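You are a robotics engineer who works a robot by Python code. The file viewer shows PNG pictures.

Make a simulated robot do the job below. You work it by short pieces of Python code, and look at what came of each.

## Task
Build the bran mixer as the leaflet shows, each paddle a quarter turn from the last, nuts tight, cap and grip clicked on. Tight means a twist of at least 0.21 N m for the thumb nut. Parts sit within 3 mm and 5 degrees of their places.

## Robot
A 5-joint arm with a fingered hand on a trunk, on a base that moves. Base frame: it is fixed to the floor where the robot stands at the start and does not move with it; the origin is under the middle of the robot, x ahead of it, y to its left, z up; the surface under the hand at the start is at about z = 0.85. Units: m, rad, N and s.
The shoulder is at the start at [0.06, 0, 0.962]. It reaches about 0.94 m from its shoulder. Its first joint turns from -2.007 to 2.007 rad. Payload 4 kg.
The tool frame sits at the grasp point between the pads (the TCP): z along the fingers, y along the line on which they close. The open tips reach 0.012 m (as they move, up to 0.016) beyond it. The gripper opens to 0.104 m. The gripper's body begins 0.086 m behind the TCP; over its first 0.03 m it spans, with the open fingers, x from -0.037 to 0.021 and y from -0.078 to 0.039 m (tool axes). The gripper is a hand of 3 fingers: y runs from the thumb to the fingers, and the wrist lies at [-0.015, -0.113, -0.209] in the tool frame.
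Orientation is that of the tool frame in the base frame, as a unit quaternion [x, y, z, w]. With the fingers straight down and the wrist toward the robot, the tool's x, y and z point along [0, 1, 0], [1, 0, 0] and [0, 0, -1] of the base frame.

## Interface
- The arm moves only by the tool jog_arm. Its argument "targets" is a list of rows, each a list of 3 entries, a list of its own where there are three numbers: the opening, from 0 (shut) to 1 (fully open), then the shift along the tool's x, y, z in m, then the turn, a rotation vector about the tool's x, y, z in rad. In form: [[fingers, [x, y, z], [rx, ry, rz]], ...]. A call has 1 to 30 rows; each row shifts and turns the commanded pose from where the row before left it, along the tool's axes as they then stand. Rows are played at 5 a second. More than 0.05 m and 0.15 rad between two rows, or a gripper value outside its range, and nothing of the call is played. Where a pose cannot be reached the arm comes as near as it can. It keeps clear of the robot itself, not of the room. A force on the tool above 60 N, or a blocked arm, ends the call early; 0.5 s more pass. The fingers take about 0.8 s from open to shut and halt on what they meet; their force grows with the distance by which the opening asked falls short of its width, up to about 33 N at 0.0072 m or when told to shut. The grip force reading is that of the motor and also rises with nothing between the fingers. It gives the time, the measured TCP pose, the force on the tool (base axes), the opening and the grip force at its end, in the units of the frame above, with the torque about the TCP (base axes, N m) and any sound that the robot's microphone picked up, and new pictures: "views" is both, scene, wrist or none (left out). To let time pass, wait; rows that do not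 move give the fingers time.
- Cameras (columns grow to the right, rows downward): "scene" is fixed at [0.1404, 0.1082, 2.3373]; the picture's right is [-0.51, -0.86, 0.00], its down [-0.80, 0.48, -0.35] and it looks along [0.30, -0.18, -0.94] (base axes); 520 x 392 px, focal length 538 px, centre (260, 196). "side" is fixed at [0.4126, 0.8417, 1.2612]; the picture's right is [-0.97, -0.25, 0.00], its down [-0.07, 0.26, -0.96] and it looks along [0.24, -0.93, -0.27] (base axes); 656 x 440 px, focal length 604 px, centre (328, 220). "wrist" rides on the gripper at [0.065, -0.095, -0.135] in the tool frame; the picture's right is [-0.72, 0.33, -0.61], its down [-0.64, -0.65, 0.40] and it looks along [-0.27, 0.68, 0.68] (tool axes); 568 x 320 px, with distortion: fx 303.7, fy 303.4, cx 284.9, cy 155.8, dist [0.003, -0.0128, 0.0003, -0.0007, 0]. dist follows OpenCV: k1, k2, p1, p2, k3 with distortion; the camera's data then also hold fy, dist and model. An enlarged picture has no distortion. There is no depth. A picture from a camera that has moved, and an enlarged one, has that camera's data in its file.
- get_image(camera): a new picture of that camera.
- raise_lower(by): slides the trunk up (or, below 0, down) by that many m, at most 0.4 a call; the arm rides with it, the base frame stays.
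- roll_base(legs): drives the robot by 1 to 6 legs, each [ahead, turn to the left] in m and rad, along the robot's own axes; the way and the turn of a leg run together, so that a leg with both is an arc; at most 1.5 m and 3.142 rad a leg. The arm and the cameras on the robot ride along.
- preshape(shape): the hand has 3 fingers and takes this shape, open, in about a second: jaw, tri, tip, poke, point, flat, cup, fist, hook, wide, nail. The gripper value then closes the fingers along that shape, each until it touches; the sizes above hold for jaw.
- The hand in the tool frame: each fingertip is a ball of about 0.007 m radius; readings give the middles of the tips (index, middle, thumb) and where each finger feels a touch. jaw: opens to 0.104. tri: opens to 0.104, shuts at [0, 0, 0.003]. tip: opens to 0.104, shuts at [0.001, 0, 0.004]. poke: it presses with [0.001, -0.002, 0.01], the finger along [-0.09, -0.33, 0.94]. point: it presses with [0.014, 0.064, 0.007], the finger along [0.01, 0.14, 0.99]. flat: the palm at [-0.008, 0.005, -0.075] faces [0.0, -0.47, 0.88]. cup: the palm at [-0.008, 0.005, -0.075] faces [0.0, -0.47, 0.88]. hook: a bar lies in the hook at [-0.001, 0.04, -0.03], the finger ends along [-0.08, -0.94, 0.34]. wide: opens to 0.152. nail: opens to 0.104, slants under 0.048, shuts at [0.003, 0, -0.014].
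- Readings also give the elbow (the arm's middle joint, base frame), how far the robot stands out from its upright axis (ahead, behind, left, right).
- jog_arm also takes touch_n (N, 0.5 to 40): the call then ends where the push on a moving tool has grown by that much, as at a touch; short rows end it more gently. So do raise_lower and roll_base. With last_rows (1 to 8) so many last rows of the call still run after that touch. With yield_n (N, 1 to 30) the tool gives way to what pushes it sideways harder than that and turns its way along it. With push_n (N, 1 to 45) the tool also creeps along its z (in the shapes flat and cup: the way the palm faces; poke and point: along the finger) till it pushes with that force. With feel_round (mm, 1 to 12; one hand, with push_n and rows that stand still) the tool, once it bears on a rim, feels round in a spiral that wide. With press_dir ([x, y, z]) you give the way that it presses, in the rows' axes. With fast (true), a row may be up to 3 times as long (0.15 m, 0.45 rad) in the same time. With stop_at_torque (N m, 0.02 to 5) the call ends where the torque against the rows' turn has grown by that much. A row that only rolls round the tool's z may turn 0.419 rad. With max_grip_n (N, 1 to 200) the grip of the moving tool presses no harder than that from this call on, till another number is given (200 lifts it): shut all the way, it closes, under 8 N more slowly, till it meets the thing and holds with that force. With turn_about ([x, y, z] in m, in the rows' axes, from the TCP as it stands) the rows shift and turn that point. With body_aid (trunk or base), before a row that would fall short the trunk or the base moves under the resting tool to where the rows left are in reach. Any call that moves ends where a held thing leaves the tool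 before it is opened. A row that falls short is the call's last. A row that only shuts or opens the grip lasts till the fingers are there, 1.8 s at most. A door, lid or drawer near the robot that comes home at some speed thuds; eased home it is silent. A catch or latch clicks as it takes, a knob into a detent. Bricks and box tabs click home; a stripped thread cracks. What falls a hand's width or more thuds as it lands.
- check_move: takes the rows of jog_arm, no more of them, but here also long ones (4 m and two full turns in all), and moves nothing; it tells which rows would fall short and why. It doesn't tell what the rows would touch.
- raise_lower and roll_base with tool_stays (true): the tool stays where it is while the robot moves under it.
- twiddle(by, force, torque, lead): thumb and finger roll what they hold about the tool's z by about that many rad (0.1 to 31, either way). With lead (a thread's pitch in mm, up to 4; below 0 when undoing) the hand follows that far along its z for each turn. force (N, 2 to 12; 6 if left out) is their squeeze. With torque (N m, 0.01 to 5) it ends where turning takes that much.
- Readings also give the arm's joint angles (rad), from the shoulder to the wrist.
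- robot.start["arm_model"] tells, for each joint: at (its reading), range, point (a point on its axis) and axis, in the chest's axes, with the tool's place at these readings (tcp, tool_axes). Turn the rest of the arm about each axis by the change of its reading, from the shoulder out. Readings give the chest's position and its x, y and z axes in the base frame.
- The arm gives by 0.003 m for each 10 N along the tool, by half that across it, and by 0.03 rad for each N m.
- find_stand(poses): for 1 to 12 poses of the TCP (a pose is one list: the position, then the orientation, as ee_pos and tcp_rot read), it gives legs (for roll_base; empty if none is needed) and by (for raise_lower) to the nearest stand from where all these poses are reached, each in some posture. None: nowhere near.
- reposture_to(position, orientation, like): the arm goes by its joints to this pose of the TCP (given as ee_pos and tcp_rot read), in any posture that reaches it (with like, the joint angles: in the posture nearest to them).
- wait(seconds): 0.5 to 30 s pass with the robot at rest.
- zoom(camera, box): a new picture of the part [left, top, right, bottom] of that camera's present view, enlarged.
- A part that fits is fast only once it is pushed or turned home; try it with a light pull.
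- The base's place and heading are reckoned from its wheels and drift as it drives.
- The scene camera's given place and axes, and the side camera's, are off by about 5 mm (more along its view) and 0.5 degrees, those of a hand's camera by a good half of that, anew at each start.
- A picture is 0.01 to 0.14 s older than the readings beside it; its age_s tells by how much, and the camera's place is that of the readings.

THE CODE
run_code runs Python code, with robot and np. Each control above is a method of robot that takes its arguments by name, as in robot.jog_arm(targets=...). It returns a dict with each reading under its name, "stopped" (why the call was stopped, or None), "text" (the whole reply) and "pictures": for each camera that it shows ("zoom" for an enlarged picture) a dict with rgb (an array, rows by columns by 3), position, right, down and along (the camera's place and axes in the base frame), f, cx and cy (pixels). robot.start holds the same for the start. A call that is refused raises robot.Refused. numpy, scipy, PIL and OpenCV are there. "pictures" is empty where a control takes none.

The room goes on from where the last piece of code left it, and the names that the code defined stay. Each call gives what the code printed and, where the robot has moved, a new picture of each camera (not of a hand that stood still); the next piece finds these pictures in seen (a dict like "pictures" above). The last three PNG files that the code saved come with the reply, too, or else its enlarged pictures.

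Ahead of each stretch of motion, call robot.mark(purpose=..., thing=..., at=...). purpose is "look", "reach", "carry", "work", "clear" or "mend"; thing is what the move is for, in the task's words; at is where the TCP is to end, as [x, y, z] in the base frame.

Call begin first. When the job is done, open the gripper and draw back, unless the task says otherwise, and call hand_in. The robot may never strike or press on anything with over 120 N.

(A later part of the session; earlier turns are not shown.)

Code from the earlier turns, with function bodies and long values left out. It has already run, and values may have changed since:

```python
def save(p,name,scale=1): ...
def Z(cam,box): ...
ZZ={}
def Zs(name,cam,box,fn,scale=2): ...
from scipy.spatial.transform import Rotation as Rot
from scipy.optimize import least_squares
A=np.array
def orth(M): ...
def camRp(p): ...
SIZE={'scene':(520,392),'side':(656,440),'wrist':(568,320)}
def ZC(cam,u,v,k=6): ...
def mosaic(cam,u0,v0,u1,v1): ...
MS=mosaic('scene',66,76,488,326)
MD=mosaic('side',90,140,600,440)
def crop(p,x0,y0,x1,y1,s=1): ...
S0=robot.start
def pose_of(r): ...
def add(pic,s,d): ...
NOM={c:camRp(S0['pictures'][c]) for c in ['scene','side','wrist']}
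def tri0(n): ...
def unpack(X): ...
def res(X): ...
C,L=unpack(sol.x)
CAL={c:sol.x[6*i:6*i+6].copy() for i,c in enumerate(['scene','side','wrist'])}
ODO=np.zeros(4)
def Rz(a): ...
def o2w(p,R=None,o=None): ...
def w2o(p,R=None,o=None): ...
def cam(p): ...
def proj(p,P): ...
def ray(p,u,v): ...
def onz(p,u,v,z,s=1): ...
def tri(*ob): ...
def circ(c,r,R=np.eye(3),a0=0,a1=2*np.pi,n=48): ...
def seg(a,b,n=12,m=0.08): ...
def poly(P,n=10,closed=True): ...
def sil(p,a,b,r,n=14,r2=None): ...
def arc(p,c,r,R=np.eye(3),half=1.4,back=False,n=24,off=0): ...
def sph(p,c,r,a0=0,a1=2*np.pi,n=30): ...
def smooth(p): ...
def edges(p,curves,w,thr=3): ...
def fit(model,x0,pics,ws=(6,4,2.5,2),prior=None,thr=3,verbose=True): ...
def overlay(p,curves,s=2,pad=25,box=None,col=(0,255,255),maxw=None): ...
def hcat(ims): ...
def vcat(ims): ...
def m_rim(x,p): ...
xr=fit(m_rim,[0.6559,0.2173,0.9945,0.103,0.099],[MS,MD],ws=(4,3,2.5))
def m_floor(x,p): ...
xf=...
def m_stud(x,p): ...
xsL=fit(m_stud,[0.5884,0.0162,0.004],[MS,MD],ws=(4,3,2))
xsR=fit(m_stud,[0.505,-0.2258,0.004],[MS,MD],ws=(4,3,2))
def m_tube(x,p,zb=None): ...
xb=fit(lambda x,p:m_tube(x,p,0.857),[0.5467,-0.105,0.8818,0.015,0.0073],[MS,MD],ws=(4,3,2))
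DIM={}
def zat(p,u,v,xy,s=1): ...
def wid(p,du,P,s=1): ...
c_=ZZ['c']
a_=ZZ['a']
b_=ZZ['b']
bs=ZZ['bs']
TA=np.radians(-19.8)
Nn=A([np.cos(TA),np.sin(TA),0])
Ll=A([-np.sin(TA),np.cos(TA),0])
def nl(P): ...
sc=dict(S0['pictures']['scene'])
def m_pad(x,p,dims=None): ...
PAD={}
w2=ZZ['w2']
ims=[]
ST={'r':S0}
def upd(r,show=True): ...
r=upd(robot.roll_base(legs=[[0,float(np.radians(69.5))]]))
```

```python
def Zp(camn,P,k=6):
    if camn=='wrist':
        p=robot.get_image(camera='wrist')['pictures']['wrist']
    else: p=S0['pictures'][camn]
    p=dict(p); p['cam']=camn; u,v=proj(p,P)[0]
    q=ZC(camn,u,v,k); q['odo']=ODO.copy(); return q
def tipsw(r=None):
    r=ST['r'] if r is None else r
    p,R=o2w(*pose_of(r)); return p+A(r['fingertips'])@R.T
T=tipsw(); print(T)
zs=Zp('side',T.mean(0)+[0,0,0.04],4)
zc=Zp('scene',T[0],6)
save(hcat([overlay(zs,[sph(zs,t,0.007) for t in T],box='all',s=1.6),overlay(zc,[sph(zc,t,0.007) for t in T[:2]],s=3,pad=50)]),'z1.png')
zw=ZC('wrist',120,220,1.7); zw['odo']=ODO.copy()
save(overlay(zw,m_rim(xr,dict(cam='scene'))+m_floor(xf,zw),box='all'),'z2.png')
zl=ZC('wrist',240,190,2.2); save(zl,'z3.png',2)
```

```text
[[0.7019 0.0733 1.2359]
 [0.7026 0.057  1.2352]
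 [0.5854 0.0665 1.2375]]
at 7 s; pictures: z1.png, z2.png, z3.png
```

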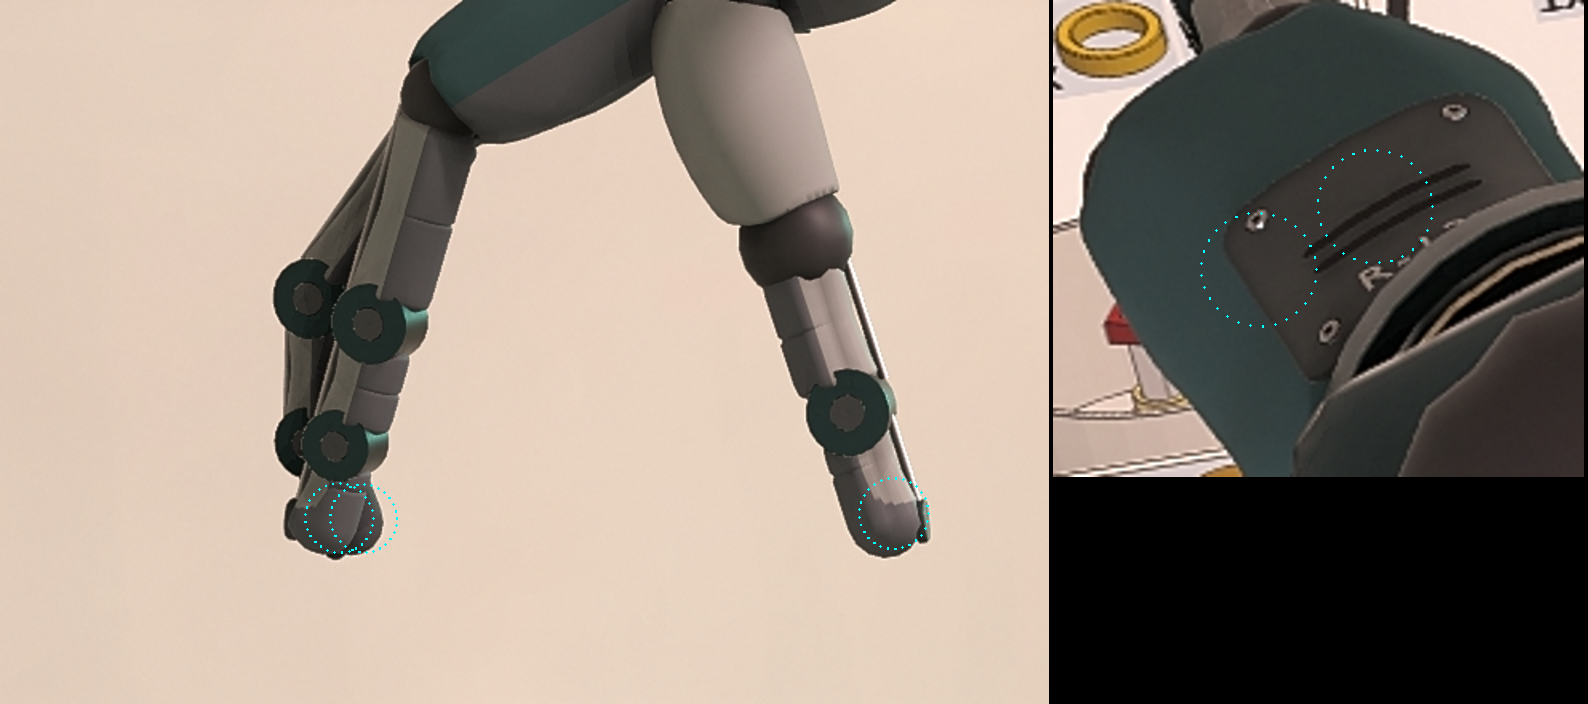

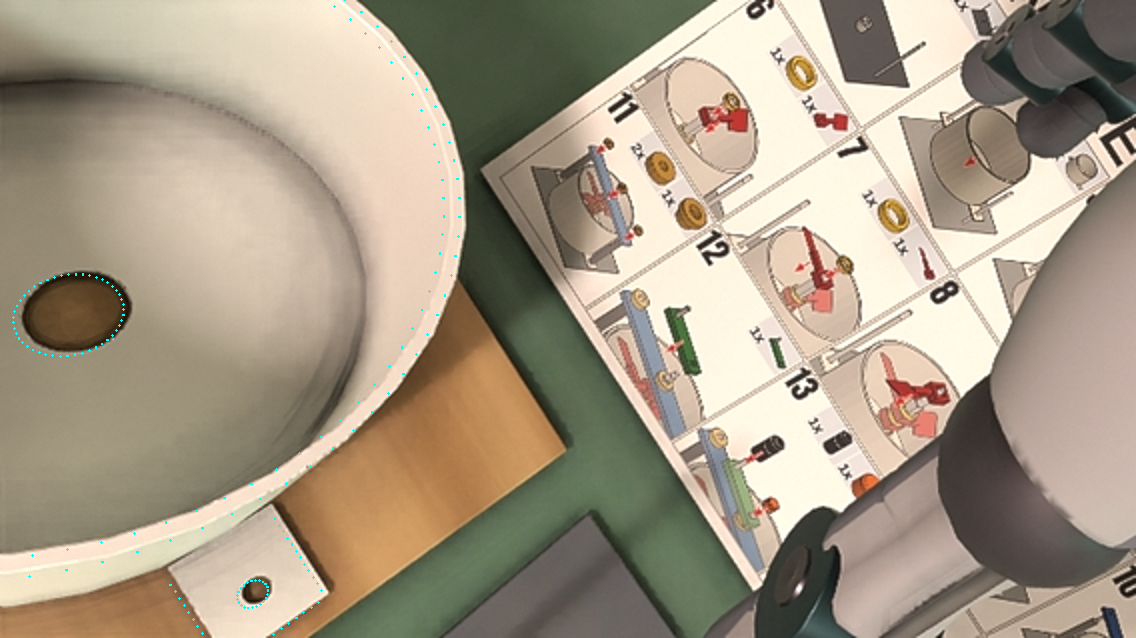

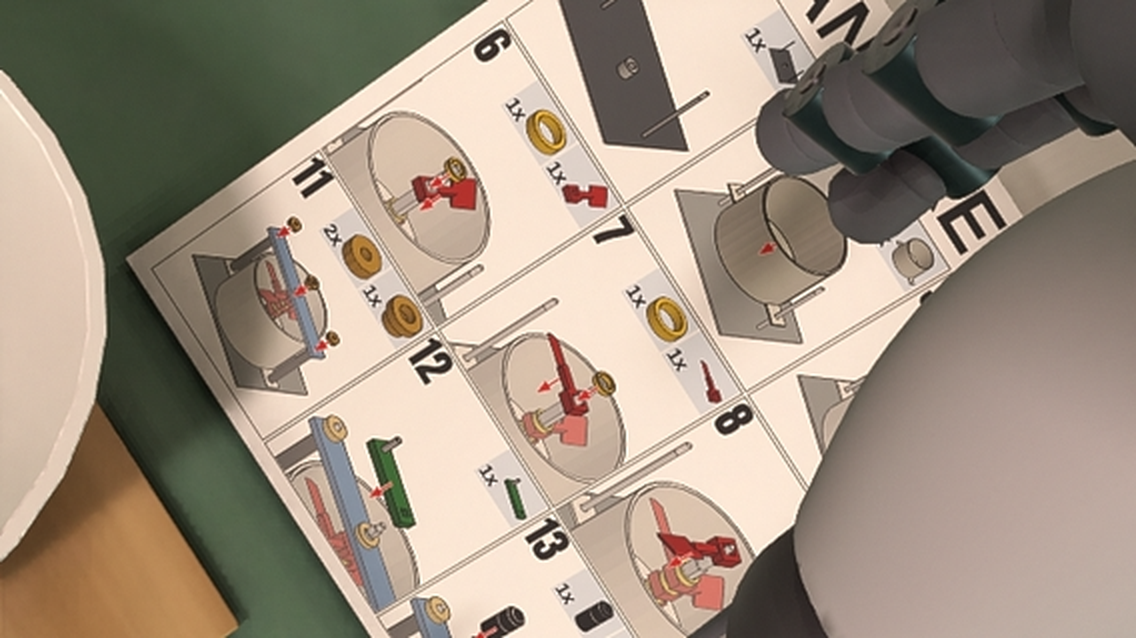

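```python
CALD=[]   # calibration stations
SEGID=[1]
AX_T=A([0,0.6018,0.7987]); WR_T=A([-0.0151,-0.1135,-0.2092])
RDOWN=A([[0,1,0],[1,0,0],[0,0,-1.]]).T
def Rx(a): return Rot.from_rotvec([a,0,0]).as_matrix()
def Ry(a): return Rot.from_rotvec([0,a,0]).as_matrix()
def shoulder(r=None):
    r=ST['r'] if r is None else r
    return A(r['chest position'])+0.06*A(r['chest axes'][0])
def att(R):
    "yaw, lean, pitch with R=Rz(yaw)Rx(lean)Ry(pitch)RDOWN"
    return Rot.from_matrix(R@RDOWN.T).as_euler('ZXY')
def solveR(p,lean=0,pitch=0,s=None,g=None):
    "odom frame"
    s=shoulder() if s is None else s
    B=Rx(lean)@Ry(pitch)@RDOWN; a=B@AX_T; w=B@WR_T; d=(A(p)-s)[:2]
    D=np.linalg.norm(d); an=np.linalg.norm(a[:2]); k=(w[0]*a[1]-w[1]*a[0])/an/D
    psi=np.arctan2(d[1],d[0])-np.arctan2(a[1],a[0])+np.arcsin(np.clip(-k,-1,1))
    R=Rz(psi)@B; ww=(A(p)+R@WR_T-s)[:2]; aa=(R@AX_T)[:2]
    assert abs(ww[0]*aa[1]-ww[1]*aa[0])<1e-6
    return R
CMD={'p':None,'R':None,'g':1.0}
def cur():
    return pose_of(ST['r'])
def smooth_path(W,blend=0.03,ds=0.0005):
    "W: rows [x,y,z,lean,pitch,grip]; rounded corners"
    W=A(W,float); wt=A([1,1,1,0.25,0.25,0.0]); out=[W[0]]; ln=lambda d:np.linalg.norm(d*wt)+1e-9
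    bl=blend if hasattr(blend,'__len__') else [blend]*len(W)
    prev=W[0]
    for i in range(1,len(W)):
        if i<len(W)-1:
            d0,d1=W[i]-W[i-1],W[i+1]-W[i]; b0=min(bl[i-1],ln(d0)*(0.5 if i>1 else 0.9)); b1=min(bl[i-1],ln(d1)*(0.5 if i<len(W)-2 else 0.9))
            a=W[i]-d0*b0/ln(d0); b=W[i]+d1*b1/ln(d1)
        else: a=W[i]
        n=max(int(ln(a-prev)/ds),1); out+=[prev+(a-prev)*(k+1)/n for k in range(n)]
        if i<len(W)-1:
            n=max(int((b0+b1)/ds),2)
            for k in range(n):
                t=(k+1)/n; out.append((1-t)**2*a+2*t*(1-t)*W[i]+t*t*b)
            prev=b
    out=A(out); s=np.r_[0,np.cumsum(np.linalg.norm(np.diff(out,axis=0)*wt,axis=1)+1e-9)]
    return out,s
def plan(wps,g=None,v=0.2,acc=0.4,blend=0.04,v0=None,start=None):
    "wps: world points, each (P,) or dict(p,lean,pitch,g)"
    p,R=cur() if start is None else start; e=att(R); g0=CMD['g']; W=[list(p)+[e[1],e[2],g0]]
    for w in wps:
        if not isinstance(w,dict): w=dict(p=w)
        W.append(list(w2o(w['p']))+[w.get('lean',ATT[0]),w.get('pitch',ATT[1]),w.get('g',W[-1][5] if g is None else g)])
    P,s=smooth_path(W,blend); Ltot=s[-1]
    vp=min(v,np.sqrt(Ltot*acc)); T=Ltot/vp+vp/acc; n=max(int(np.ceil(T/0.2)),1); ta=vp/acc
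    def S(t): return 0.5*acc*t*t if t<ta else (Ltot-0.5*acc*(T-t)**2 if t>T-ta else 0.5*acc*ta*ta+vp*(t-ta))
    rows=[]
    for k in range(1,n+1):
        q=A([np.interp(S(T*k/n),s,P[:,j]) for j in range(6)]) if k<n else A(W[-1])
        Rn=solveR(q[:3],q[3],q[4])
        rows.append([float(np.clip(q[5],0,1)),[float(x) for x in R.T@(q[:3]-p)],[float(x) for x in Rot.from_matrix(R.T@Rn).as_rotvec()]]); p,R=q[:3],Rn
    return rows,(p,R)
ATT=[0.0,0.0]
def go(wps,g=None,v=0.2,acc=0.4,blend=0.04,hold=0,check=True,show=True,**kw):
    rows,end=plan(wps,g,v,acc,blend)
    rows+=[[rows[-1][0],[0,0,0],[0,0,0]]]*hold
    assert len(rows)<=30,len(rows)
    if check:
        c=robot.check_move(targets=rows); ST['chk']=c
        if show=='chk': print(c); return
        if 'short' in c['text'] and 'No row' not in c['text'] and 'no row' not in c['text']: print('CHECK',c['text']); raise RuntimeError('check')
    r=upd(robot.jog_arm(targets=rows,**kw),show); CMD.update(p=end[0],R=end[1],g=rows[-1][0])
    p,R=cur()
    if show: print('    rows',len(rows),'err mm',((p-end[0])*1000).round(1),'deg',np.degrees(Rot.from_matrix(R@end[1].T).as_rotvec()).round(2),'att',np.degrees(att(R)).round(2))
    return r
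def station(wpose=None,sidetips=None):
    CALD.append(dict(seg=SEGID[0],r=ST['r'],wpose=wpose,side=sidetips))
def fitcam(pics,model,ws=(8,5,3,2),prior=[.02]*3+[.02]*3):
    "fit one world pose for wrist pictures taken at the same stand"
    for p in pics: p.pop('Rp',None)
    R0_,t0_=cam(pics[0]); x=np.zeros(6)
    def setp(x):
        for p in pics: p['Rp']=(R0_@Rot.from_rotvec(x[:3]).as_matrix(),t0_+x[3:])
    for w in ws:
        setp(x); M=[model(p) for p in pics]; E=[edges(p,m,w) for p,m in zip(pics,M)]; M=[np.concatenate(m) for m in M]
        def r_(x):
            setp(x); return np.concatenate([(((proj(p,m)-e[0])*e[1]).sum(1))[e[2]] for p,m,e in zip(pics,M,E)]+[x/A(prior)*0.5])
        s=least_squares(r_,x,loss='cauchy',f_scale=max(0.5,w/5),x_scale=0.001); x=s.x
    r=r_(x); cov=np.linalg.inv(s.jac.T@s.jac)
    print('cam fit',x,'med',np.median(np.abs(r)).round(2),'inl',(np.abs(r)<1).mean().round(2),len(r),'sd',np.sqrt(np.diag(cov)).round(4))
    return dict(R=pics[0]['Rp'][0],t=pics[0]['Rp'][1],nom=camRp(pics[0]),cov=cov)
def m_tub0(p): return m_rim(xr,dict(cam='scene'))+m_floor(xf,p)[:3]+m_floor(xf,p)[4:6]
wp=fitcam([zw],m_tub0); save(overlay(zw,m_tub0(zw),box='all'),'z2.png')
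def m_tip(x,p,a0=-0.3,a1=3.4,r=0.0075):
    return [sph(p,x,r,a0,a1)]
station(wp,[(2,zs,(889-1)/1.6,517/1.6)])
TUBC=A([xr[0],xr[1],0]); ZRIM=0.9955
R_=solveR(TUBC-0.1*Rz(0.25)@A([1,0,0]))
for i in range(5):
    G=TUBC-0.1005*R_[:,1]*A([1,1,0])+0.0025*R_[:,0]*A([1,1,0]); R_=solveR(G)
print(G,np.degrees(att(R_)))
go([A([G[0],G[1],1.07]),A([G[0],G[1],1.025])],g=0.26,show='chk')
```

```text
cam fit [ 0.0025 -0.0019 -0.0061 -0.0016  0.0008  0.0017] med 0.14 inl 0.98 172 sd [0.0015 0.0026 0.0015 0.0013 0.0009 0.0008]
[0.557  0.1971 0.    ] [13.2055  0.      0.    ]
{'stopped': None, 'text': 'every row is in reach\nfingertips at the last pose, as now bent (base frame): [[0.613, 0.217, 1.022], [0.618, 0.2, 1.021], [0.501, 0.184, 1.023]]', 'every row is in reach': '', 'fingertips at the last pose, as now bent (base frame)': [[0.613, 0.217, 1.022], [0.618, 0.2, 1.021], [0.501, 0.184, 1.023]], 'pictures': {}}
at 7 s; pictures: scene, wrist, side, z2.png
```

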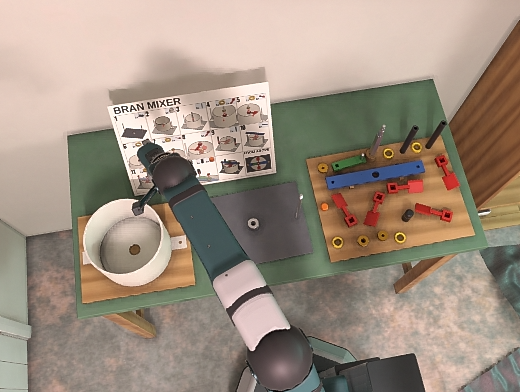

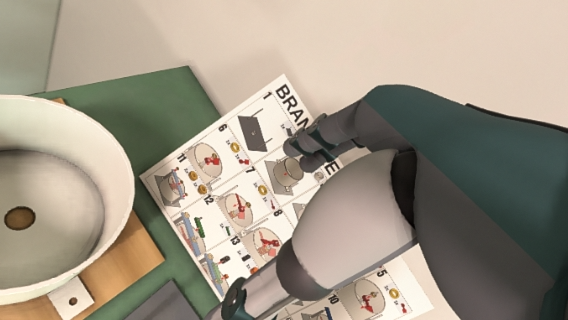

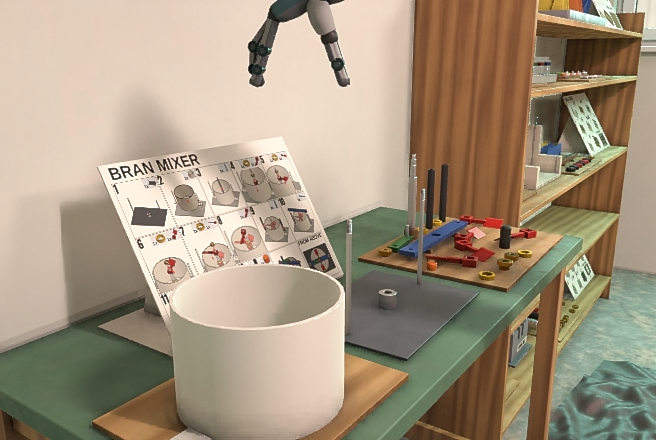

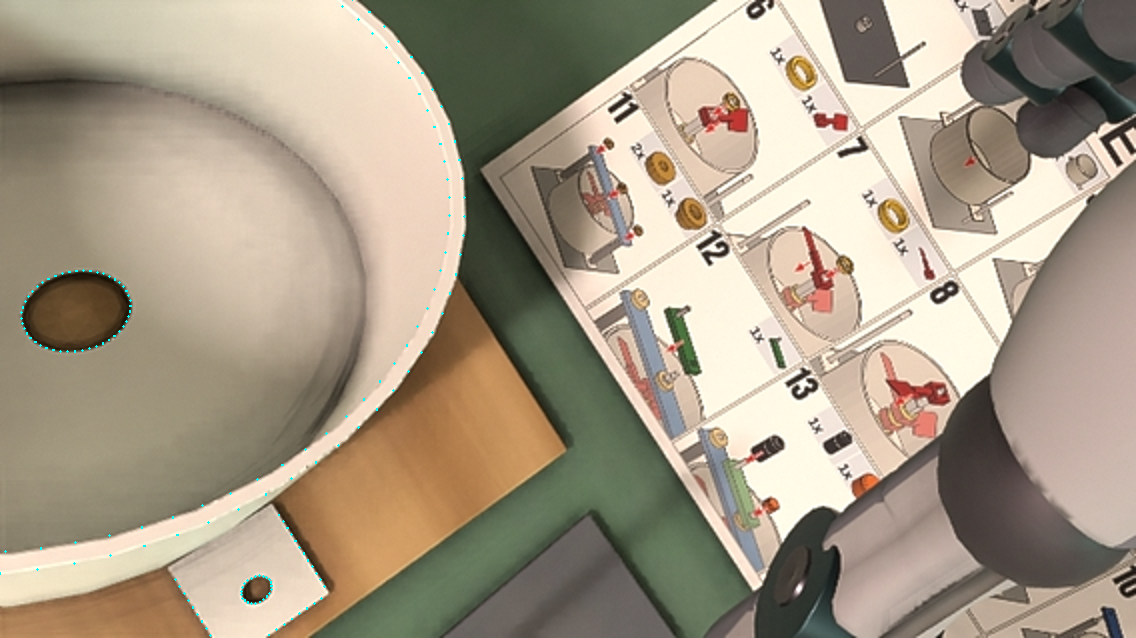

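```python
def go(wps,g=None,v=0.2,acc=0.4,blend=0.04,hold=0,show=True,**kw):
    rows,end=plan(wps,g,v,acc,blend)
    rows+=[[rows[-1][0],[0,0,0],[0,0,0]]]*hold
    assert len(rows)<=30,len(rows)
    c=robot.check_move(targets=rows)
    if 'every row is in reach' not in c['text']: print('CHECK',c['text']); raise RuntimeError('check')
    r=upd(robot.jog_arm(targets=rows,**kw),show); CMD.update(p=end[0],R=end[1],g=rows[-1][0])
    p,R=cur()
    if show: print('    rows',len(rows),'err mm',((p-end[0])*1000).round(1),'deg',np.degrees(Rot.from_matrix(R@end[1].T).as_rotvec()).round(2),'att',np.degrees(att(R)).round(2))
    return r
robot.mark(purpose='reach',thing='tub',at=[float(G[0]),float(G[1]),0.94])
go([A([G[0],G[1],1.07]),A([G[0],G[1],1.025])],g=0.26)
T=tipsw()
zs=Zp('side',T.mean(0)+[0,0,0.04],3.5)
def toolgrid(ys,zs_,x=0):
    p,R=o2w(*cur()); return [p+A([[x,y,z] for y in ys])@R.T for z in zs_]
save(overlay(zs,[sph(zs,t,0.007) for t in T]+toolgrid(np.arange(-.04,.041,.01),np.arange(-.1,.011,.01)),box='all',s=2),'z1.png')
zw=ZC('wrist',150,120,1.3); zw['odo']=ODO.copy()
save(overlay(zw,m_tub0(zw),box='all'),'z2.png')
```

```text
t 9.1 stop None | pw [0.5578 0.1969 1.0249] F [0.1, 0.0, 0.2] M [-0.03, 0.01, -0.02] gap 0.0252 gf 0.1
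    fingertips: [[0.0057, 0.0164, 0.0029], [-0.0104, 0.0186, 0.0038], [-0.0002, -0.0166, 0.0022]] | joints allow a turn about the tool's z of: [0.0, 0.0]
    rows 10 err mm [ 0.8 -0.2 -0.1] deg [ 0.09 -0.07 -0.13] att [13.07  0.07 -0.09]
at 9 s; pictures: scene, wrist, side, z1.png, z2.png
```

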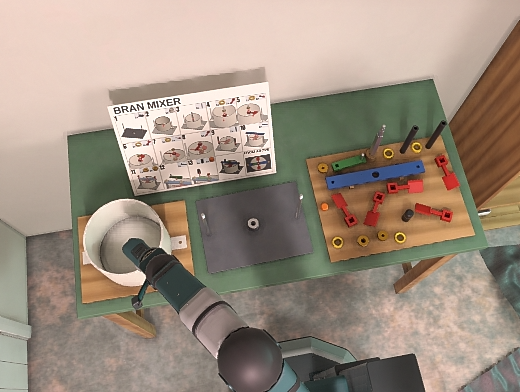

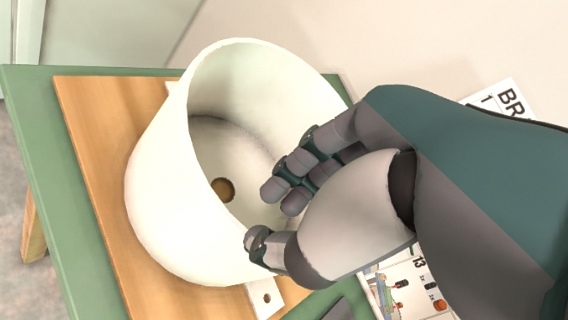

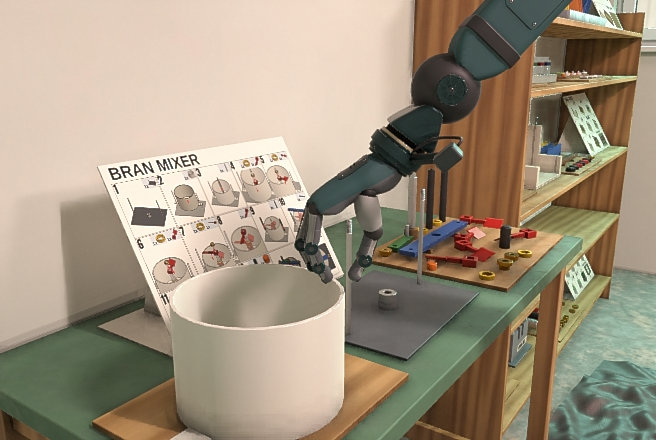

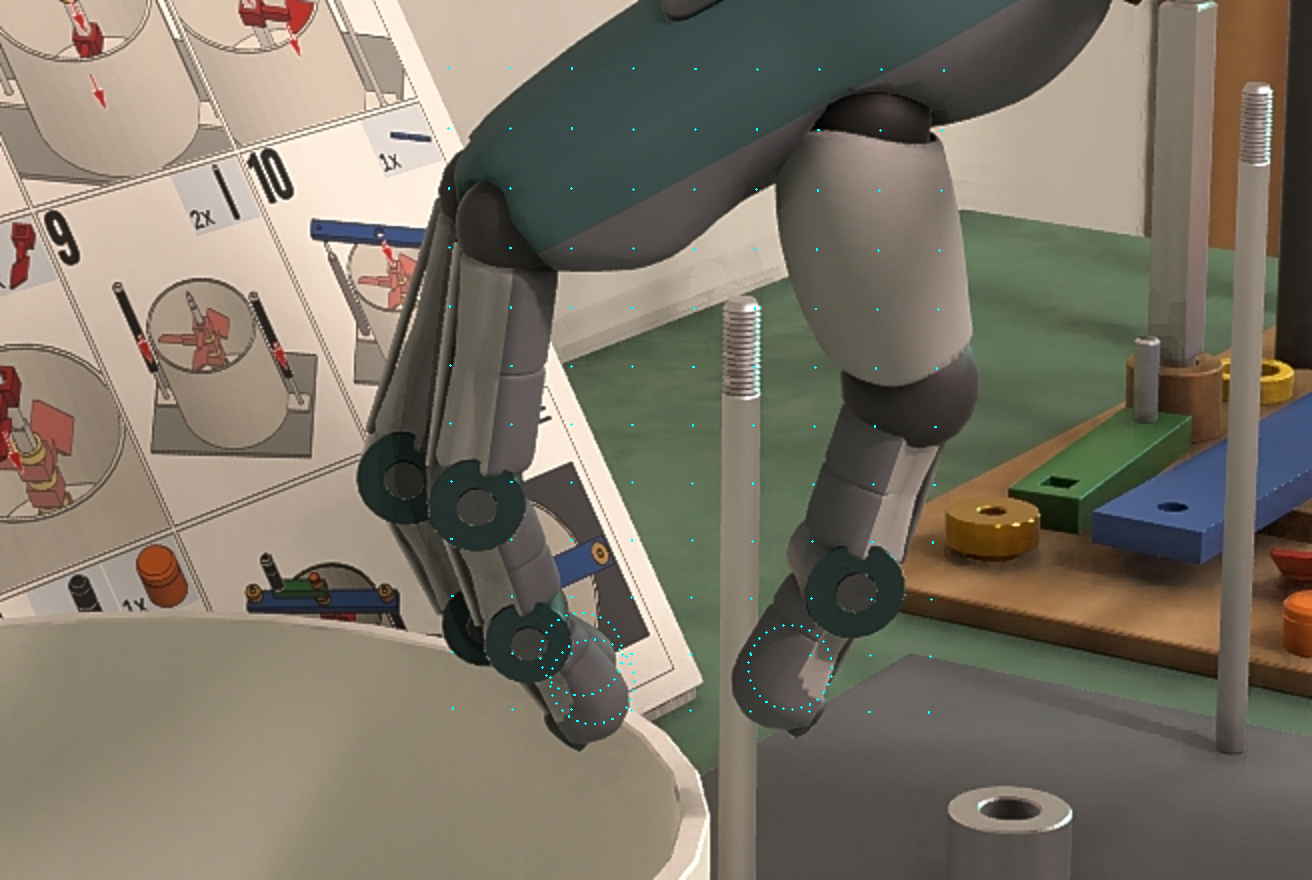

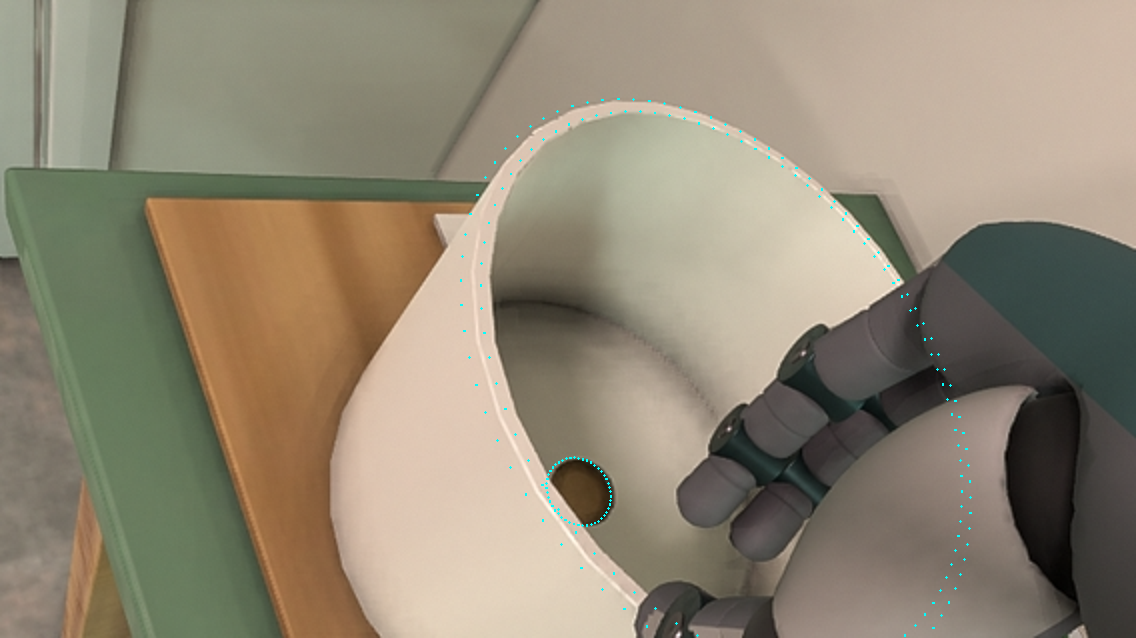

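```python
SC=[1.0]; PIV=A([0.5,-0.2,0.95])
def o2w(p,R=None,o=None):
    o=ODO if o is None else o
    q=SC[0]*Rz(o[3])@(A(p)-PIV)+PIV+o[:3]
    return q if R is None else (q,Rz(o[3])@R)
def w2o(p,R=None,o=None):
    o=ODO if o is None else o
    q=Rz(-o[3])@(A(p)-PIV-o[:3])/SC[0]+PIV
    return q if R is None else (q,Rz(-o[3])@R)
def tipsw(r=None):
    r=ST['r'] if r is None else r
    p,R=pose_of(r); return A([o2w(p+R@A(t)) for t in r['fingertips']])
def fitball(p,u,v,rpx,a0,a1):
    "2D circle fit in picture p (pixels of p)"
    q=dict(rgb=p['rgb'],f=1.,cx=0,cy=0,Rp=(np.eye(3),A([0,0,-1.])),cam='x')
    x=fit(lambda x,_:[circ([x[0],x[1],0],x[2],a0=np.radians(a0),a1=np.radians(a1),n=30)],[u,v,rpx],[q],ws=(4,3,2),prior=[5,5,.5],verbose=False,thr=1.5)
    return x,overlay(q,[circ([x[0],x[1],0],x[2])],s=3,pad=12)
zw2=ZC('wrist',230,220,1.7); zw2['odo']=ODO.copy(); zt=ZC('wrist',280,205,5)
pw=fitcam([zw,zw2],lambda p:m_rim(xr,dict(cam='scene'))+m_floor(xf,p)[:3]+m_floor(xf,p)[4:6] if p is zw2 else m_rim(xr,dict(cam='scene'))+m_floor(xf,p)[:1],ws=(10,6,3,2))
b1,i1=fitball(zs,586/2,697/2,22,-20,75); b2,i2=fitball(zs,779/2,683/2,23,85,220); print(b1,b2)
zt['odo']=ODO.copy(); print(proj(zt,tipsw()), zt['f'])
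save(hcat([overlay(zw2,m_tub0(zw2),box='all',s=1.6),i1,i2]),'z1.png'); save(overlay(zt,[sph(zt,t,0.007) for t in tipsw()],box='all'),'z2.png')
```

```text
cam fit [ 0.0067  0.003  -0.0046 -0.0034  0.0001 -0.001 ] med 0.25 inl 0.9 273 sd [0.0019 0.002  0.0013 0.0002 0.0008 0.0004]
[292.8771 349.6819  21.664 ] [389.7492 340.5213  23.9394]
[[250.2635 116.593 ]
 [346.3079 184.3003]
 [184.2217 380.752 ]] 1512.6
at 9 s; pictures: z1.png, z2.png
```

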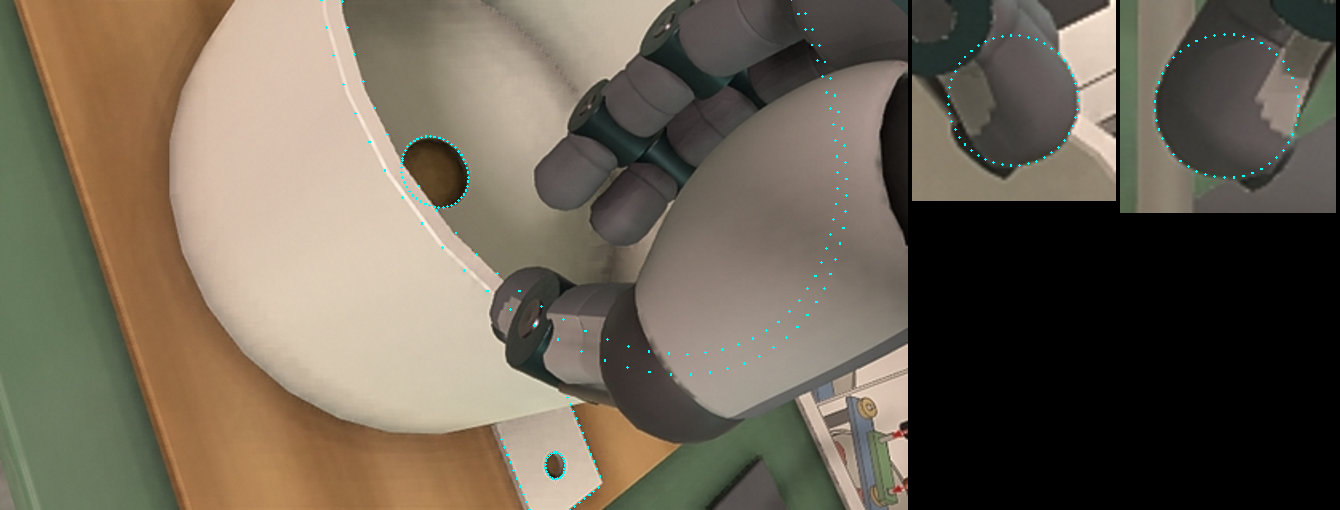

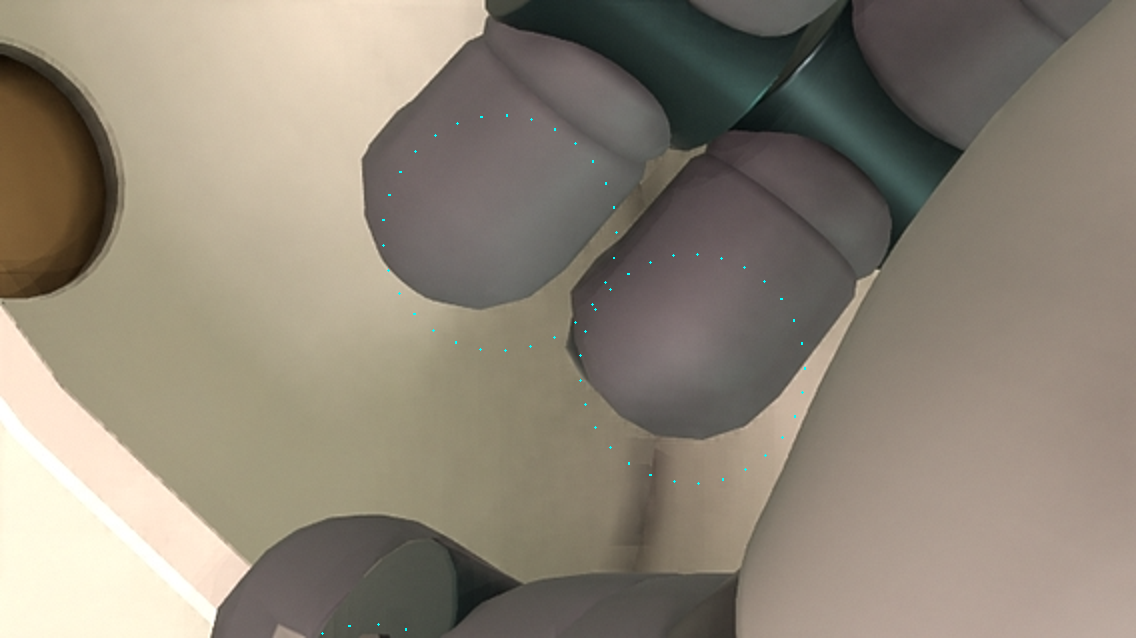

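```python
b3,i3=fitball(zt,480/2,192/2,58,50,190); b4,i4=fitball(zt,690/2,322/2,58,45,140); print(b3,b4)
b5,i5=fitball(zw2,526/1.6,304/1.6,23,150,290); print(b5)
CALD[0]['side']=[]; 
z1s=CALD[0]  # station 1
def ob(p,i,u,v): return dict(cam=p['cam'],i=i,x=(u-p['cx'])/p['f'],y=(v-p['cy'])/p['f'],nom=camRp(p))
zs1=Zs1=None
CALD.clear()
CALD.append(dict(seg=0,r=S0,wpose=dict(R=C['wrist'][0],t=C['wrist'][1],nom=NOM['wrist'],cov=np.diag([.001]*3+[.0005]*3)**2),
   tips=[ob(ZZ['dh'],0,329/2,818/2),ob(ZZ['dh'],1,385/2,818/2),ob(ZZ['w3'],0,609/2,52/2),ob(ZZ['w3'],1,663/2,110/2)]))
pz=z1s['r']; 
CALD.append(dict(seg=1,r=pz,wpose=wp,tips=[]))
CALD.append(dict(seg=1,r=ST['r'],wpose=pw,tips=[ob(zs,0,*b1[:2]),ob(zs,2,*b2[:2]),ob(zt,0,*b3[:2]),ob(zt,1,*b4[:2]),ob(zw2,2,*b5[:2])]))
# thumb in the side picture of stand 1: seen (-6,+6)/1.6 px from the prediction at 4x
sp=dict(S0['pictures']['side']); sp['cam']='side'; u,v=proj(sp,o2w(pose_of(pz)[0]+pose_of(pz)[1]@A(pz['fingertips'][2])))[0]
CALD[1]['tips'].append(ob(sp,2,u-6/1.6/4,v+6/1.6/4))
def calib(apply=True,verbose=True):
    segs=sorted({c['seg'] for c in CALD}); ns=len(segs)
    def un(X): return X[:6],1+X[6],{s:A([X[8+3*i],X[9+3*i],X[7],X[10+3*i]]) for i,s in enumerate(segs)}
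    def rs(X,det=False):
        he,sc_,O=un(X); out=[]; D=[]
        for c in CALD:
            o=O[c['seg']]; W=lambda p:sc_*Rz(o[3])@(A(p)-PIV)+PIV+o[:3]
            def wc(nom):
                R,t=nom; return Rz(o[3])@R@Rot.from_rotvec(he[:3]).as_matrix(),W(t+R@he[3:])
            d=[]
            if c['wpose']:
                w=c['wpose']; R,t=wc(w['nom']); e=np.r_[Rot.from_matrix(w['R'].T@R).as_rotvec(),t-w['t']]
                Cv=w['cov']+np.diag([.0007]*3+[.0003]*3)**2; out+=list(np.linalg.solve(np.linalg.cholesky(Cv),e)); d.append((e*1000).round(1))
            p,R=pose_of(c['r'])
            for k in c['tips']:
                P=W(p+R@A(c['r']['fingertips'][k['i']]))
                Rc,tc=wc(k['nom']) if k['cam']=='wrist' else cam(dict(S0['pictures'][k['cam']],cam=k['cam']))
                q=Rc.T@(P-tc); e=A([q[0]-k['x']*q[2],q[1]-k['y']*q[2]]); out+=list(e/0.0006); d.append((k['cam'],k['i'],(e*1000).round(1)))
            for (zw_,sd) in c.get('touch',[]):
                e=W(p)[2]-zw_; out.append(e/sd); d.append(('z',round(e*1000,1)))
            D.append(d)
        out+=list(he[:3]/0.005)+list(he[3:]/0.004)+[X[6]/0.005,X[7]/0.005]
        for i in range(ns):
            a=X[8+3*i:11+3*i]; b=X[5+3*i:8+3*i] if i else 0; out+=list((a-b)/A([.006,.006,.008]))
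        return D if det else A(out)
    s=least_squares(rs,np.zeros(8+3*ns),loss='soft_l1',x_scale=0.001); he,sc_,O=un(s.x)
    if verbose:
        print('he',he,'sc',sc_,O)
        for d in rs(s.x,True)[-int(verbose) if verbose is not True else 0:]: print('  ',d)
    if apply: CAL['wrist']=he.copy(); SC[0]=sc_; ODO[:]=O[segs[-1]]
calib()
save(hcat([i3,i4,i5]),'z1.png')
print(o2w(cur()[0]),G)
```

```text
[238.3182  97.5889  56.7643] [344.6891 163.4537  56.0983]
[335.8776 196.1395  29.228 ]
he [ 0.0006  0.0029 -0.0078  0.0014 -0.0004  0.0007] sc 1.0035719867178188 {0: array([ 0.0031, -0.0036, -0.0021, -0.0051]), 1: array([ 0.0018, -0.0003, -0.0021,  0.0025])}
   [array([ 0.3,  2. , -0.4, -0.7, -0.1,  0.2]), ('side', 0, array([0.1, 0.9])), ('side', 1, array([-1.1,  1.2])), ('wrist', 0, array([ 0.1, -0.8])), ('wrist', 1, array([-0.2, -2.5]))]
   [array([ 2.5,  0.9,  0.6, -1.1, -0.3, -0.8]), ('side', 2, array([-0.4, -0.1]))]
   [array([-1.7, -4. , -0.9,  0.3, -0.3,  1.2]), ('side', 0, array([-0.1, -0.8])), ('side', 2, array([ 0.6, -0.2])), ('wrist', 0, array([1.6, 0.3])), ('wrist', 1, array([0.1, 0.5])), ('wrist', 2, array([-0.1,  1.3]))]
[0.5589 0.1981 1.0231] [0.557  0.1971 0.    ]
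at 9 s; pictures: z1.png
```

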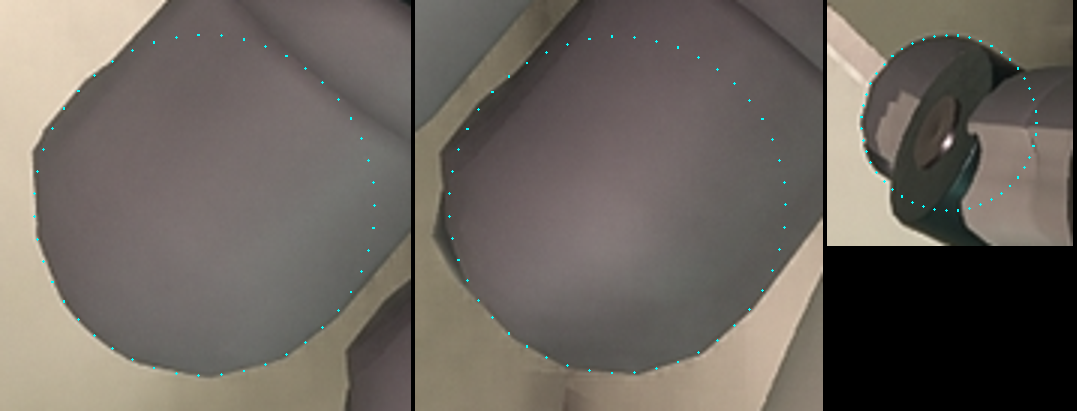

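```python
go([A([G[0],G[1],1.005]),A([G[0],G[1],0.932])],v=0.1,blend=0.01)
go([A([G[0],G[1],0.908])],v=0.012,touch_n=2.5)
print(ST['r']['text'])
```

```text
t 10.7 stop None | pw [0.5574 0.1978 0.932 ] F [-0.4, -0.1, -0.1] M [0.01, -0.01, -0.02] gap 0.027 gf 0.0
    fingertips: [[0.0059, 0.021, 0.0039], [-0.0113, 0.0201, 0.0037], [-0.0004, -0.0218, 0.0031]] | joints allow a turn about the tool's z of: [0.0, 0.0]
    rows 6 err mm [ 0.4  0.8 -0. ] deg [ 0.09 -0.07 -0.02] att [13.07  0.07 -0.09]
t 13.5 stop stopped in row 11: the force on the tool changed by as much as was asked; the commanded pose now lies on the row's line, as far along as the tool got | pw [0.5587 0.1964 0.9121] F [0.3, 1.0, 1.3] M [0.03, 0.01, -0.01] gap 0.027 gf 0.0
    fingertips: [[0.0059, 0.021, 0.0039], [-0.0113, 0.0201, 0.0037], [-0.0004, -0.0218, 0.0031]] | joints allow a turn about the tool's z of: [0.0, 0.0] | stopped in row 11: the force on the tool changed by as much as was asked; the commanded pose now lies on the row's line, as far along as the tool got
    rows 11 err mm [ 1.7 -0.6  4.1] deg [ 0.    0.   -0.18] att [12.91  0.    0.  ]
t: 13.5
ee_pos: [0.5576, 0.1952, 0.9143]
tcp_rot: [0.623, 0.782, 0.0, 0.0]
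ft_force: [0.3, 1.0, 1.3]
moment: [0.03, 0.01, -0.01]
finger_gap: 0.027
finger_force: 0.0
shape: jaw
fingertips: [[0.0059, 0.021, 0.0039], [-0.0113, 0.0201, 0.0037], [-0.0004, -0.0218, 0.0031]]
joint angles: [0.984, 0.684, 0.0, 1.979, 0.0, -0.168, 0.0]
elbow: [0.2568, 0.1117, 1.4186]
joints allow a turn about the tool's z of: [0.0, 0.0]
trunk travel left (down, up): [-0.694, 0.296]
robot x, y, heading: [-0.001, -0.0015, 1.209]
stands out: [0.419, 0.286, 0.326, 0.512]
chest position: [0.0007, -0.0001, 1.1808]
chest axes: [[0.3517, 0.9361, 0.0], [-0.9361, 0.3517, 0.0], [0.0, 0.0, 1.0]]
stopped in row 11: the force on the tool changed by as much as was asked; the commanded pose now lies on the row's line, as far along as the tool got
at 13 s; pictures: scene, wrist, side
```

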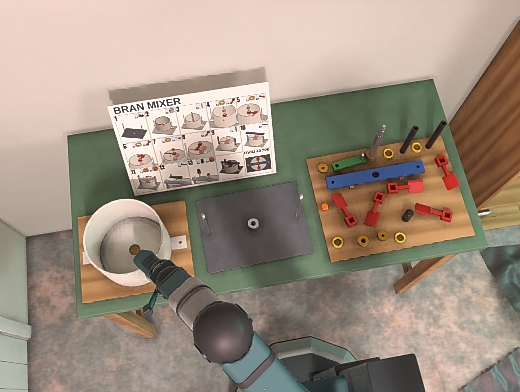

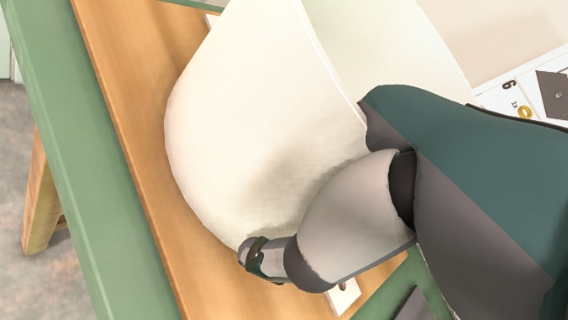

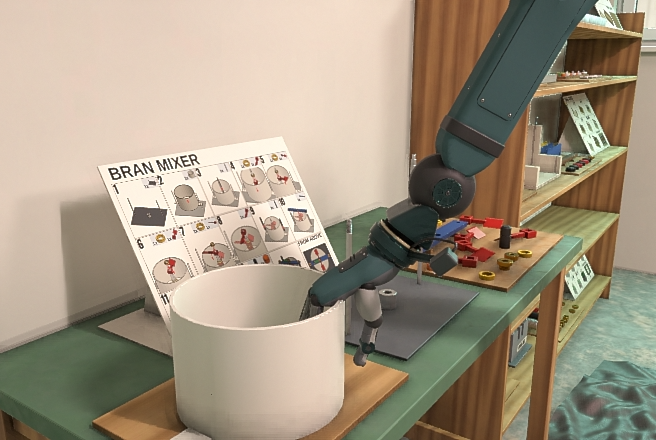

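```python
def grip(g,n=1,**kw):
    r=upd(robot.jog_arm(targets=[[g,[0,0,0],[0,0,0]]]*n,**kw)); CMD['g']=g; return r
grip(0.0,3)
robot.mark(purpose='carry',thing='tub',at=[0.450,-0.131,0.91])
P=o2w(cur()[0])
go([P+[0,0,0.03]],v=0.05,hold=3)
```

```text
t 15.4 stop None | pw [0.5585 0.1964 0.912 ] F [-0.4, 1.0, 1.4] M [0.07, 0.02, -0.05] gap 0.0 gf 33.2
    mean force: [1.03, 0.18, 1.58] | fingertips: [[0.007, 0.0046, 0.0049], [-0.0094, 0.0063, 0.0026], [-0.0008, -0.0058, 0.0032]] | touch: [[0.0077, 0.0025, 0.0049], [-0.0104, 0.0013, 0.0033], [0.0001, -0.002, 0.0028]] | joints allow a turn about the tool's z of: [0.0, 0.0]
t 16.9 stop None | pw [0.5585 0.1979 0.9412] F [-0.3, 0.6, -4.9] M [-0.15, 0.51, -0.01] gap 0.0 gf 33.0
    mean force: [0.25, 0.25, -5.2] | fingertips: [[0.0059, 0.0041, 0.0046], [-0.0094, 0.0063, 0.0026], [-0.0008, -0.0058, 0.0032]] | touch: [[0.0053, -0.0002, 0.0041], [-0.0094, 0.0011, 0.0031], [-0.0003, -0.0021, 0.0032]] | joints allow a turn about the tool's z of: [0.0, 0.0]
    rows 7 err mm [ 0.   1.5 -0.8] deg [-0.04  0.32 -0.08] att [12.91  0.04  0.32]
at 17 s; pictures: scene, wrist, side
```

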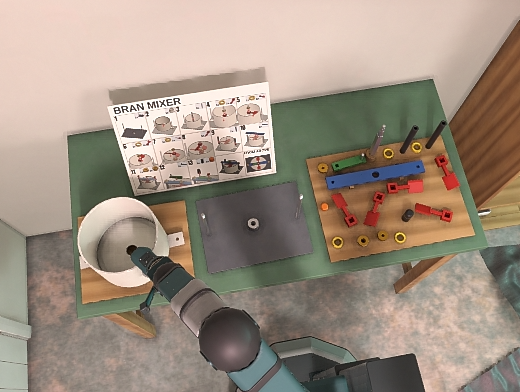

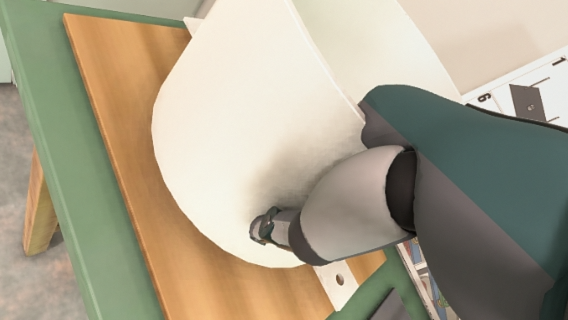

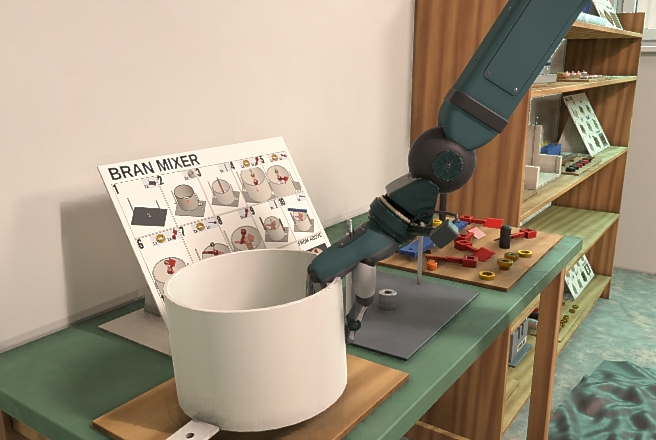

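```python
def Zbox(camn,Ps,pad=8,kmax=6):
    p=dict(S0['pictures'][camn] if camn!='wrist' else robot.get_image(camera='wrist')['pictures']['wrist']); p['cam']=camn
    U=proj(p,Ps); W,H=SIZE[camn]; lo=np.maximum(U.min(0)-pad,0); hi=np.minimum(U.max(0)+pad,[W,H]); c=(lo+hi)/2
    k=min(kmax,W/(hi[0]-lo[0]),H/(hi[1]-lo[1])); q=ZC(camn,c[0],c[1],max(k,1.01)); q['odo']=ODO.copy(); return q
def pose6(x): return A(x[:3]),Rz(x[5])@Rot.from_rotvec([x[3],x[4],0]).as_matrix()
TD=dict(H=0.1384,ro=0.103,ri=0.0982,ze=0.005,Le=0.1453,We=0.0182,re=0.0048,rh=0.0158,D=0.12856)
def m_tub(x,p):
    c,R=pose6(x); d=TD; e=lambda u,v,w:c+R@A([u,v,w]); parts=p['parts']; out=[]
    if 'rim' in parts: out+=[circ(e(0,0,d['H']),d['ro'],R,n=90),circ(e(0,0,d['H']),d['ri'],R,n=90)]
    if 'sil' in parts: out+=sil(p,e(0,0,.01),e(0,0,d['H']-.01),d['ro']-.0003,n=25)
    if 'hole' in parts: out+=[circ(e(0,0,d['ze']),d['rh'],R)]
    for nm,s in (('L',1),('R',-1)):
        if nm in parts:
            out+=[circ(e(s*d['D'],0,d['ze']),d['re'],R,n=30)]
            out+=poly([e(s*.106,d['We'],d['ze']),e(s*d['Le'],d['We'],d['ze']),e(s*d['Le'],-d['We'],d['ze']),e(s*.106,-d['We'],d['ze'])],10,False)
    return out
def tubpics(x):
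    c,R=pose6(x); e=lambda u,v,w:c+R@A([u,v,w])
    a=Zbox('scene',np.r_[circ(e(0,0,.138),.103),[e(.147,0,0),e(-.147,0,0)]],4); a['parts']=['rim','hole','R']
    b=Zbox('side',np.r_[circ(e(0,0,.138),.103),circ(c,.103)],6); b['parts']=['rim','sil']
    d=Zbox('side',A([e(.128,0,0)]),20); d['parts']=['L']
    return [a,b,d]
xt=A([0.6554-.002,0.2176+.003,0.8571+.026,0,0,np.radians(68.9)])
tp=tubpics(xt)
save(hcat([overlay(q,m_tub(xt,q),box='all',s=1.2) for q in tp[:2]]),'z1.png'); save(overlay(tp[2],m_tub(xt,tp[2]),box='all',s=1.2),'z2.png')
```

```text
at 17 s; pictures: z1.png, z2.png
```

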